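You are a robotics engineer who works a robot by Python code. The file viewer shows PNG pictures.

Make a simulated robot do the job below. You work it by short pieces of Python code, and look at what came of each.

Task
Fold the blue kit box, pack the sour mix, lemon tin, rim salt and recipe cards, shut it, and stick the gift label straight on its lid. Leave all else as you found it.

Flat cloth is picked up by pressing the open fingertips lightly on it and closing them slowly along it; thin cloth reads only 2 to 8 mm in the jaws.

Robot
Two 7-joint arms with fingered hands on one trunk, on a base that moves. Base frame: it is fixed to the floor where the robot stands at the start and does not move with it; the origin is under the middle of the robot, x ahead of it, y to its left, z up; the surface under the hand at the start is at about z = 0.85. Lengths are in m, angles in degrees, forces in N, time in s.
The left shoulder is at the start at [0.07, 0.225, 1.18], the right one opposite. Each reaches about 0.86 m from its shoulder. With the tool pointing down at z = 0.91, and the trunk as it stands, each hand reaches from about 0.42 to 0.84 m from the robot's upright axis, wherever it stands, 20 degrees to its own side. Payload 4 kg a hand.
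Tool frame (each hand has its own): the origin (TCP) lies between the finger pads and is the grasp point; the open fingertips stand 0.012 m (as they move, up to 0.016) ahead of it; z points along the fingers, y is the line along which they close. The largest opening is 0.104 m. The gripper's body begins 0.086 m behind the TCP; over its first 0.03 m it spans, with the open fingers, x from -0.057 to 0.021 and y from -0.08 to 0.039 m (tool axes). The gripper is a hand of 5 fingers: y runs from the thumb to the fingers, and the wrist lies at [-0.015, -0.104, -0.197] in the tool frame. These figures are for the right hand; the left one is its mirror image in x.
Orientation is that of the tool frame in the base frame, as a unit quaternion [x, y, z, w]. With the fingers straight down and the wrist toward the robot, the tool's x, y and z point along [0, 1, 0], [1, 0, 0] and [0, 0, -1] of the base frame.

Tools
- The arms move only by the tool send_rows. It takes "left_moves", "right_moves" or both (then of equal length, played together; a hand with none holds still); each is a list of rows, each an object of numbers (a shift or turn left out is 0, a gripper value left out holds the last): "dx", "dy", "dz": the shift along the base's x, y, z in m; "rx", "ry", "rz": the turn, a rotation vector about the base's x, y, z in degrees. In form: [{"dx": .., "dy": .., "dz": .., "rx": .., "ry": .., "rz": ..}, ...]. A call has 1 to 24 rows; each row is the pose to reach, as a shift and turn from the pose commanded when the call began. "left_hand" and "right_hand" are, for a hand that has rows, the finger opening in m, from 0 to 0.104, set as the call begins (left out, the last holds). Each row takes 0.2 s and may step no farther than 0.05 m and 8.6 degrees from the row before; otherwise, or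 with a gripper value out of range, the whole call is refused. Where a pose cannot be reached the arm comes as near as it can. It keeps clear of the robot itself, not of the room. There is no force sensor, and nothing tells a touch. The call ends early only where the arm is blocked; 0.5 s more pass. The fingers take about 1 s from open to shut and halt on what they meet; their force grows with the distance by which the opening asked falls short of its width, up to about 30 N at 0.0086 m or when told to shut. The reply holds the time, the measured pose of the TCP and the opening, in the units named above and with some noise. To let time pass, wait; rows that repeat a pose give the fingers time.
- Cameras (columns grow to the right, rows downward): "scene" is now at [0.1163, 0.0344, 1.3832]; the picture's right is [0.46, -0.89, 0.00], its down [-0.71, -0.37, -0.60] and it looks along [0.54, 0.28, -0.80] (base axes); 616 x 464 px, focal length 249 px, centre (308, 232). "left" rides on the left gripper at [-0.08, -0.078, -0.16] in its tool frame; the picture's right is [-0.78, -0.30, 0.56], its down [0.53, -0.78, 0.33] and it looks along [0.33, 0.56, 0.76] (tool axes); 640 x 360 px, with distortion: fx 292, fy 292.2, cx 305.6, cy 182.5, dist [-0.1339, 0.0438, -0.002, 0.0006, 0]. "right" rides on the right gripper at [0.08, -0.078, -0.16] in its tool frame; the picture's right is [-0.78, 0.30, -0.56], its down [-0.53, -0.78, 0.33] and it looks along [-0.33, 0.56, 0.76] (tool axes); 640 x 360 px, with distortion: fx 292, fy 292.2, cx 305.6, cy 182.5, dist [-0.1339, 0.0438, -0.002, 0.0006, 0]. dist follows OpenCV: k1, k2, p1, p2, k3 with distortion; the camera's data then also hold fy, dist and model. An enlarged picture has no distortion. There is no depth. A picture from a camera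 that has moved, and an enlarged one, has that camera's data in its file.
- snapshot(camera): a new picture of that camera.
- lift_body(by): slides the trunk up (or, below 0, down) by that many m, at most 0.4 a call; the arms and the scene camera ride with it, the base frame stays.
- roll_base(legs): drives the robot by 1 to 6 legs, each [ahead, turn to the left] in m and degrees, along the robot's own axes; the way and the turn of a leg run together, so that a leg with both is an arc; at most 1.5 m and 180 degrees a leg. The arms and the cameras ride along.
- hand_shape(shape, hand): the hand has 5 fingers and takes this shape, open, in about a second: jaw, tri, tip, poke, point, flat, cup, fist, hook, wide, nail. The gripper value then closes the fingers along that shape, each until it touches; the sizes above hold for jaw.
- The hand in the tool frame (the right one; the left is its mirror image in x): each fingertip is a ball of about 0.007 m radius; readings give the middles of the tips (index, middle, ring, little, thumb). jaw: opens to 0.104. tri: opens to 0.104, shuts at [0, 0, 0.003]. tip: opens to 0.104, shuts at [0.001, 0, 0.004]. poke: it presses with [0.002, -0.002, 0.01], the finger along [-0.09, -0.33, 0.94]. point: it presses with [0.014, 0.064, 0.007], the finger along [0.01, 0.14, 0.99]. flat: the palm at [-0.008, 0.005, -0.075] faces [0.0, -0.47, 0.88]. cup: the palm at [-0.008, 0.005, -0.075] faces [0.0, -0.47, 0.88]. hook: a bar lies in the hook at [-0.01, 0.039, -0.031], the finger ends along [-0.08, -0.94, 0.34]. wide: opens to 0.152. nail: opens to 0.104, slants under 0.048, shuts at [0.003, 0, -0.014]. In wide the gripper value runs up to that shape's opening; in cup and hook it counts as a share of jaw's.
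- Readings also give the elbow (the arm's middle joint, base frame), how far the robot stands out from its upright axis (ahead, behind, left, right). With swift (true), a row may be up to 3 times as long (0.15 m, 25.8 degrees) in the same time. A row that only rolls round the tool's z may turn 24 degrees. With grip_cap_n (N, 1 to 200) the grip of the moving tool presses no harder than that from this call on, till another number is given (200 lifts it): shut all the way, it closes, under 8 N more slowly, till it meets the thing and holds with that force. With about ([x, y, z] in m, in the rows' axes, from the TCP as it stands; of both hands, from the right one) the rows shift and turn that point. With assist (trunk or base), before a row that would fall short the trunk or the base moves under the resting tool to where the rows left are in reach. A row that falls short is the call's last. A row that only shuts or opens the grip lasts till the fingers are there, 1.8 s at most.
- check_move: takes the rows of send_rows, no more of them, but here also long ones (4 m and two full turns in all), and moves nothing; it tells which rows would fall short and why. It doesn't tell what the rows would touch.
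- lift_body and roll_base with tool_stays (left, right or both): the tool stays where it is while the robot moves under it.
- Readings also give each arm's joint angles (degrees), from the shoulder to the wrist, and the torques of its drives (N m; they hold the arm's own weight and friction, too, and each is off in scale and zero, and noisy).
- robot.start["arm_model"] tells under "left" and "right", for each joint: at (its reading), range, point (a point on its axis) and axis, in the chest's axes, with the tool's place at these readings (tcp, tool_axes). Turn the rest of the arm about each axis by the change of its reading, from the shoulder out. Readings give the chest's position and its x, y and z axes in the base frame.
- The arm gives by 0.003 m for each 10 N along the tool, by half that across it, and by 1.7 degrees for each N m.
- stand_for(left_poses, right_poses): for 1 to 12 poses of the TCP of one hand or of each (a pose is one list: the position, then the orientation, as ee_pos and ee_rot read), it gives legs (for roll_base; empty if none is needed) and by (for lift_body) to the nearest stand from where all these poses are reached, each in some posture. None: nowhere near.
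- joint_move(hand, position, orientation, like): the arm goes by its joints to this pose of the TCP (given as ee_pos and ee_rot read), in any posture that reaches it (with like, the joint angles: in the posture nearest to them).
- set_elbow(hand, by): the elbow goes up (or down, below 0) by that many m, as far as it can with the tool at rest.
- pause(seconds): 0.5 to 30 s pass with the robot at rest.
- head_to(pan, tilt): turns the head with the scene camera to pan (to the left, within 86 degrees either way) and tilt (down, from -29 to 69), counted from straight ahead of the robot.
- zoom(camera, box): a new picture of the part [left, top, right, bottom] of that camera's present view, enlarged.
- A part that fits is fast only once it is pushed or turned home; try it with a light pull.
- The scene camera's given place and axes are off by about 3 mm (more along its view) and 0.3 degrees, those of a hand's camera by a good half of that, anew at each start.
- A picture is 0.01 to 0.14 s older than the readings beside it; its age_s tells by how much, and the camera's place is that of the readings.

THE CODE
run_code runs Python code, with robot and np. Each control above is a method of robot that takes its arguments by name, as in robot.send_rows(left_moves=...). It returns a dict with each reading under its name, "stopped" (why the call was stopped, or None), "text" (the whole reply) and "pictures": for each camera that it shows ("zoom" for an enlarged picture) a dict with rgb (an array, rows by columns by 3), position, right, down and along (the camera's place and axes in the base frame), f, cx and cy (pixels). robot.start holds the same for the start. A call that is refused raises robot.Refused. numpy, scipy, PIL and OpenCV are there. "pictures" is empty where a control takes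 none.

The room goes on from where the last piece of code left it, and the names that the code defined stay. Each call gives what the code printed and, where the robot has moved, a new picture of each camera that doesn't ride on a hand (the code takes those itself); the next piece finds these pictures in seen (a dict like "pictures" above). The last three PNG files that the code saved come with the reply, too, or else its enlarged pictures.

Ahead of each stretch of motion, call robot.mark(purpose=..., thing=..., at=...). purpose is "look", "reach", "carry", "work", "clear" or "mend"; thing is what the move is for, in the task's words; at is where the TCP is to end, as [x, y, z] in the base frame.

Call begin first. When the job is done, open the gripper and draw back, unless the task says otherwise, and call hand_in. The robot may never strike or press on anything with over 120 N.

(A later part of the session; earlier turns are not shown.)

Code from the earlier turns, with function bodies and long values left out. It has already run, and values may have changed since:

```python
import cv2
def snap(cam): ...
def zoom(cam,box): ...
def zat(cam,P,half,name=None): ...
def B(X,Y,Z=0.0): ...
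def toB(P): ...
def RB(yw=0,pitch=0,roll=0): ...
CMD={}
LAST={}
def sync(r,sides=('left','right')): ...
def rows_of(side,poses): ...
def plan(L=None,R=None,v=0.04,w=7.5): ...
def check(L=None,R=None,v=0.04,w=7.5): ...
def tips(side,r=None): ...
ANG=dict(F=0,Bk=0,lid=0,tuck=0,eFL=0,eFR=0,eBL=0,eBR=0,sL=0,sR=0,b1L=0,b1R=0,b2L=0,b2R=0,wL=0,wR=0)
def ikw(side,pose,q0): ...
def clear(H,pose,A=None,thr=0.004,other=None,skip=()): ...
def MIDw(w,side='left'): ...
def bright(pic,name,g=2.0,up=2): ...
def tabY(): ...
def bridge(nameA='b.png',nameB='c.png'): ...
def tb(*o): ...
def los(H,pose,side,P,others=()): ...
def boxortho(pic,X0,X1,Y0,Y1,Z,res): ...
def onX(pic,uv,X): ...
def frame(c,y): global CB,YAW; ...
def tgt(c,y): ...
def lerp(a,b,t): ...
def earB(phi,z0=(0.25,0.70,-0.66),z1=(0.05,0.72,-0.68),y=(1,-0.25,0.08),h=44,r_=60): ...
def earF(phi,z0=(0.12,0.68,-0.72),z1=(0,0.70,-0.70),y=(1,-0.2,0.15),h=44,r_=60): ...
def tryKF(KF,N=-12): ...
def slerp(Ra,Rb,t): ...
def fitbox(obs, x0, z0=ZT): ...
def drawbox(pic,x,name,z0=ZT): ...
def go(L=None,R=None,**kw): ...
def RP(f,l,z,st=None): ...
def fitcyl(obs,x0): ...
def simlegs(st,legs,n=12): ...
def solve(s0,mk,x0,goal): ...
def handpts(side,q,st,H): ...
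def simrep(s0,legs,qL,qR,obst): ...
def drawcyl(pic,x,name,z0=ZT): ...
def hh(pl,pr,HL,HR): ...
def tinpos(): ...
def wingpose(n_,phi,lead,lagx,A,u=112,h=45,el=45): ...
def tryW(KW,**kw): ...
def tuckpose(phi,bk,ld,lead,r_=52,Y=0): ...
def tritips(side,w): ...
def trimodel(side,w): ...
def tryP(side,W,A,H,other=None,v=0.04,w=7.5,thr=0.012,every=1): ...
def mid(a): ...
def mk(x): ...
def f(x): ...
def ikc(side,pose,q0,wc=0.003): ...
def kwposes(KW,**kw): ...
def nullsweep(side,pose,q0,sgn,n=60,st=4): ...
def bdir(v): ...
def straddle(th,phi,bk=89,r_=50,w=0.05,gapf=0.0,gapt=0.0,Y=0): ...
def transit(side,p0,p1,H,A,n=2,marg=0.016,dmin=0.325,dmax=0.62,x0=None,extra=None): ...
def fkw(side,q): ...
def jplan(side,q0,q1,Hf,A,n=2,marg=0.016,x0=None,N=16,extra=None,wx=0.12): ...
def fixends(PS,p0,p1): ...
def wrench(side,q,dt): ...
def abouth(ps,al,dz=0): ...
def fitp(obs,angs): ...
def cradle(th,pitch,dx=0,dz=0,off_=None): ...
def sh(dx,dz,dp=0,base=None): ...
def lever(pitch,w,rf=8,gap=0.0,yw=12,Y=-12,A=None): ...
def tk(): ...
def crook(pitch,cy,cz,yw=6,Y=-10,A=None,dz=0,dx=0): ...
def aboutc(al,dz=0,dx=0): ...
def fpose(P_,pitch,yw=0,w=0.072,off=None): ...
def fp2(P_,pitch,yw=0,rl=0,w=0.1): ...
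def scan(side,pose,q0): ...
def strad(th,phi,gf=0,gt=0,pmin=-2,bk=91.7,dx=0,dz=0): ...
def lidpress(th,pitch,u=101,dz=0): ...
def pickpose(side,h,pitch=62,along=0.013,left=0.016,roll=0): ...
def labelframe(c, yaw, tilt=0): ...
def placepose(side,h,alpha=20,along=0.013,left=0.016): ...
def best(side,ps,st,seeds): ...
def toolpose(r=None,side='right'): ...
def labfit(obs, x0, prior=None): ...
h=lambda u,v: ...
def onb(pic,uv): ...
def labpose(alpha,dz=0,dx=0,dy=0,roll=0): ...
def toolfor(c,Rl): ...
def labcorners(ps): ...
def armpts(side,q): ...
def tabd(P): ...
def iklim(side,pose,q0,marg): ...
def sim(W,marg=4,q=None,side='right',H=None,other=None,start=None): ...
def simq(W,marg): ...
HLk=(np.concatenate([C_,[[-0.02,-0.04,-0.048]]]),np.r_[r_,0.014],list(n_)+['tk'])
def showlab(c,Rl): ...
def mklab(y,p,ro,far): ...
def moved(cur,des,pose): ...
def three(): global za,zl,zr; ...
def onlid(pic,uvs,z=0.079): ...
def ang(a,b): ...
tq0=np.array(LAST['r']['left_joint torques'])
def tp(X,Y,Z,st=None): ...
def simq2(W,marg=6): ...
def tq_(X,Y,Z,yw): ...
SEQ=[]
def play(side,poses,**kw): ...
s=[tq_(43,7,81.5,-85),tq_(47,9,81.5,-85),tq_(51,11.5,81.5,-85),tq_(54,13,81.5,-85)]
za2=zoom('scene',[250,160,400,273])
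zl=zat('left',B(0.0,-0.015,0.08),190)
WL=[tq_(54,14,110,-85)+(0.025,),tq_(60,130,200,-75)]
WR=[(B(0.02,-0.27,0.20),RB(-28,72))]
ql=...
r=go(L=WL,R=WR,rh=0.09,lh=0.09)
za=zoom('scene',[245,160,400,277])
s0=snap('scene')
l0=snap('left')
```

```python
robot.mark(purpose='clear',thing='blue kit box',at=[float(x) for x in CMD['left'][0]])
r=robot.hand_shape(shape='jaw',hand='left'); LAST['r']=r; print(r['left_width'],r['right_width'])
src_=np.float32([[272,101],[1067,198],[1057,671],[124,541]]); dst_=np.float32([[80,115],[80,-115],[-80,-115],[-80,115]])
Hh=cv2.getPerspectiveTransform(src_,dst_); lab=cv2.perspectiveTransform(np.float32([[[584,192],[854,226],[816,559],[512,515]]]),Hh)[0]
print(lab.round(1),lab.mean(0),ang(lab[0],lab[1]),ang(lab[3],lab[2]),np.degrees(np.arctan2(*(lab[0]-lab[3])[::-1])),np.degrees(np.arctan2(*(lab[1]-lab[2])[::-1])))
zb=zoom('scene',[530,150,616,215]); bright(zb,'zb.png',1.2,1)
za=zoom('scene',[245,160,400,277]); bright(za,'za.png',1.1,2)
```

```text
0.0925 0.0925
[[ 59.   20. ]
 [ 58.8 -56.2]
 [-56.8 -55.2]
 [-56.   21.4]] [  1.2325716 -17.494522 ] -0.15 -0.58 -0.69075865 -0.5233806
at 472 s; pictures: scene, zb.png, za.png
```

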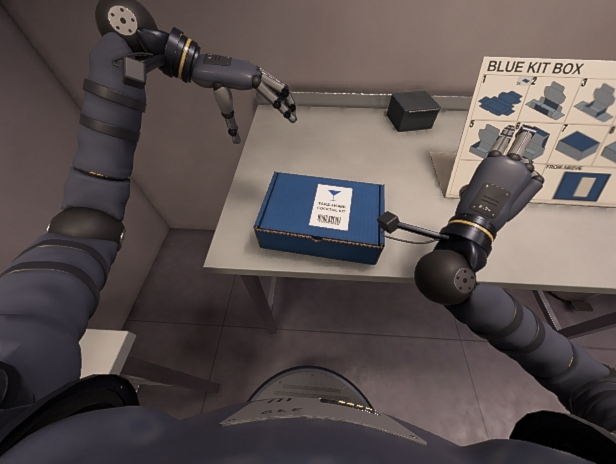

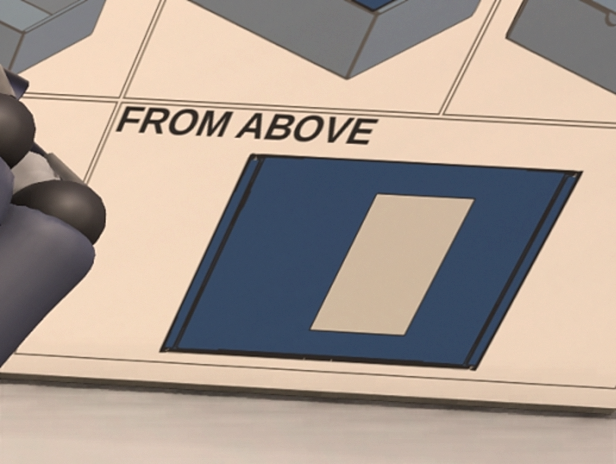

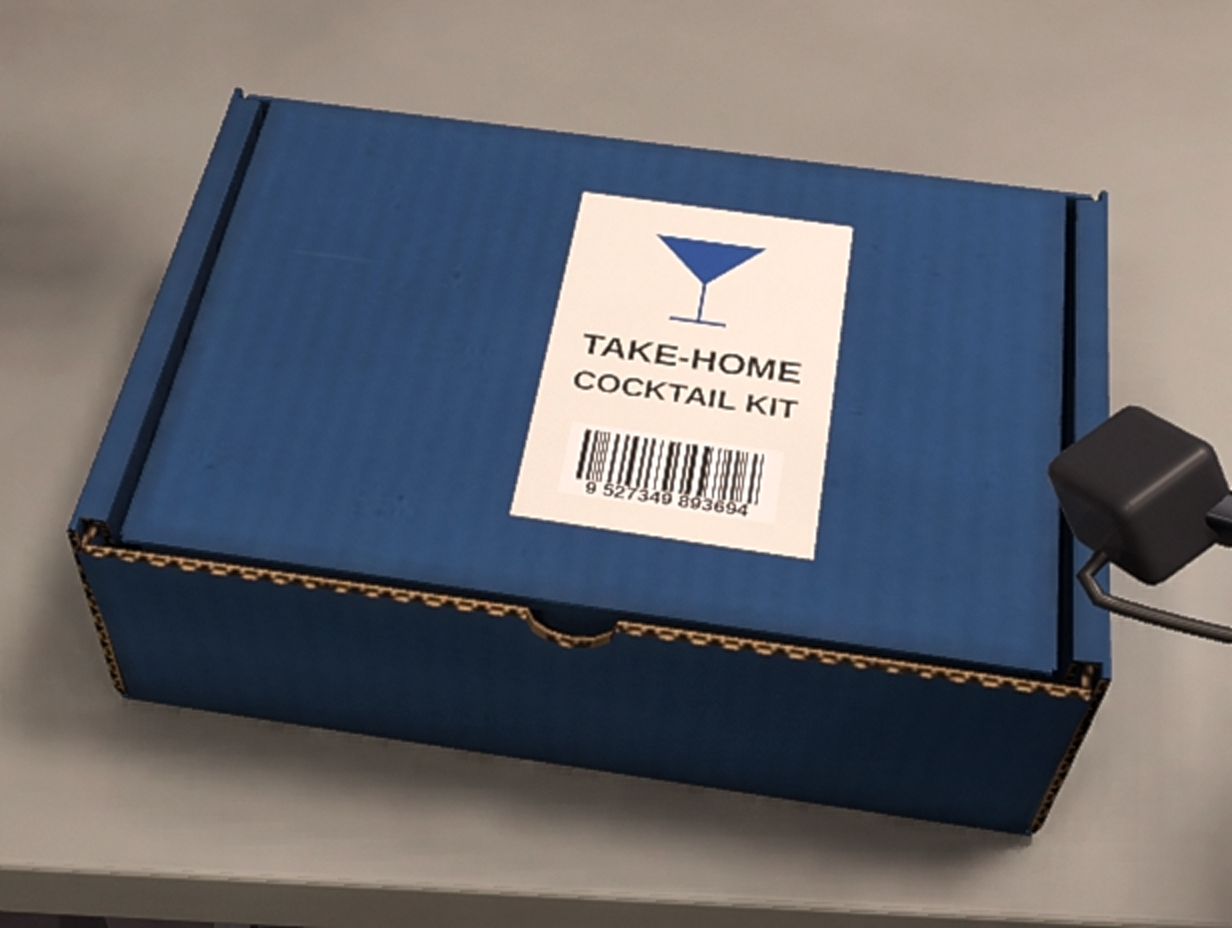

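Request:
hand_in()

```text
Handed in.
```

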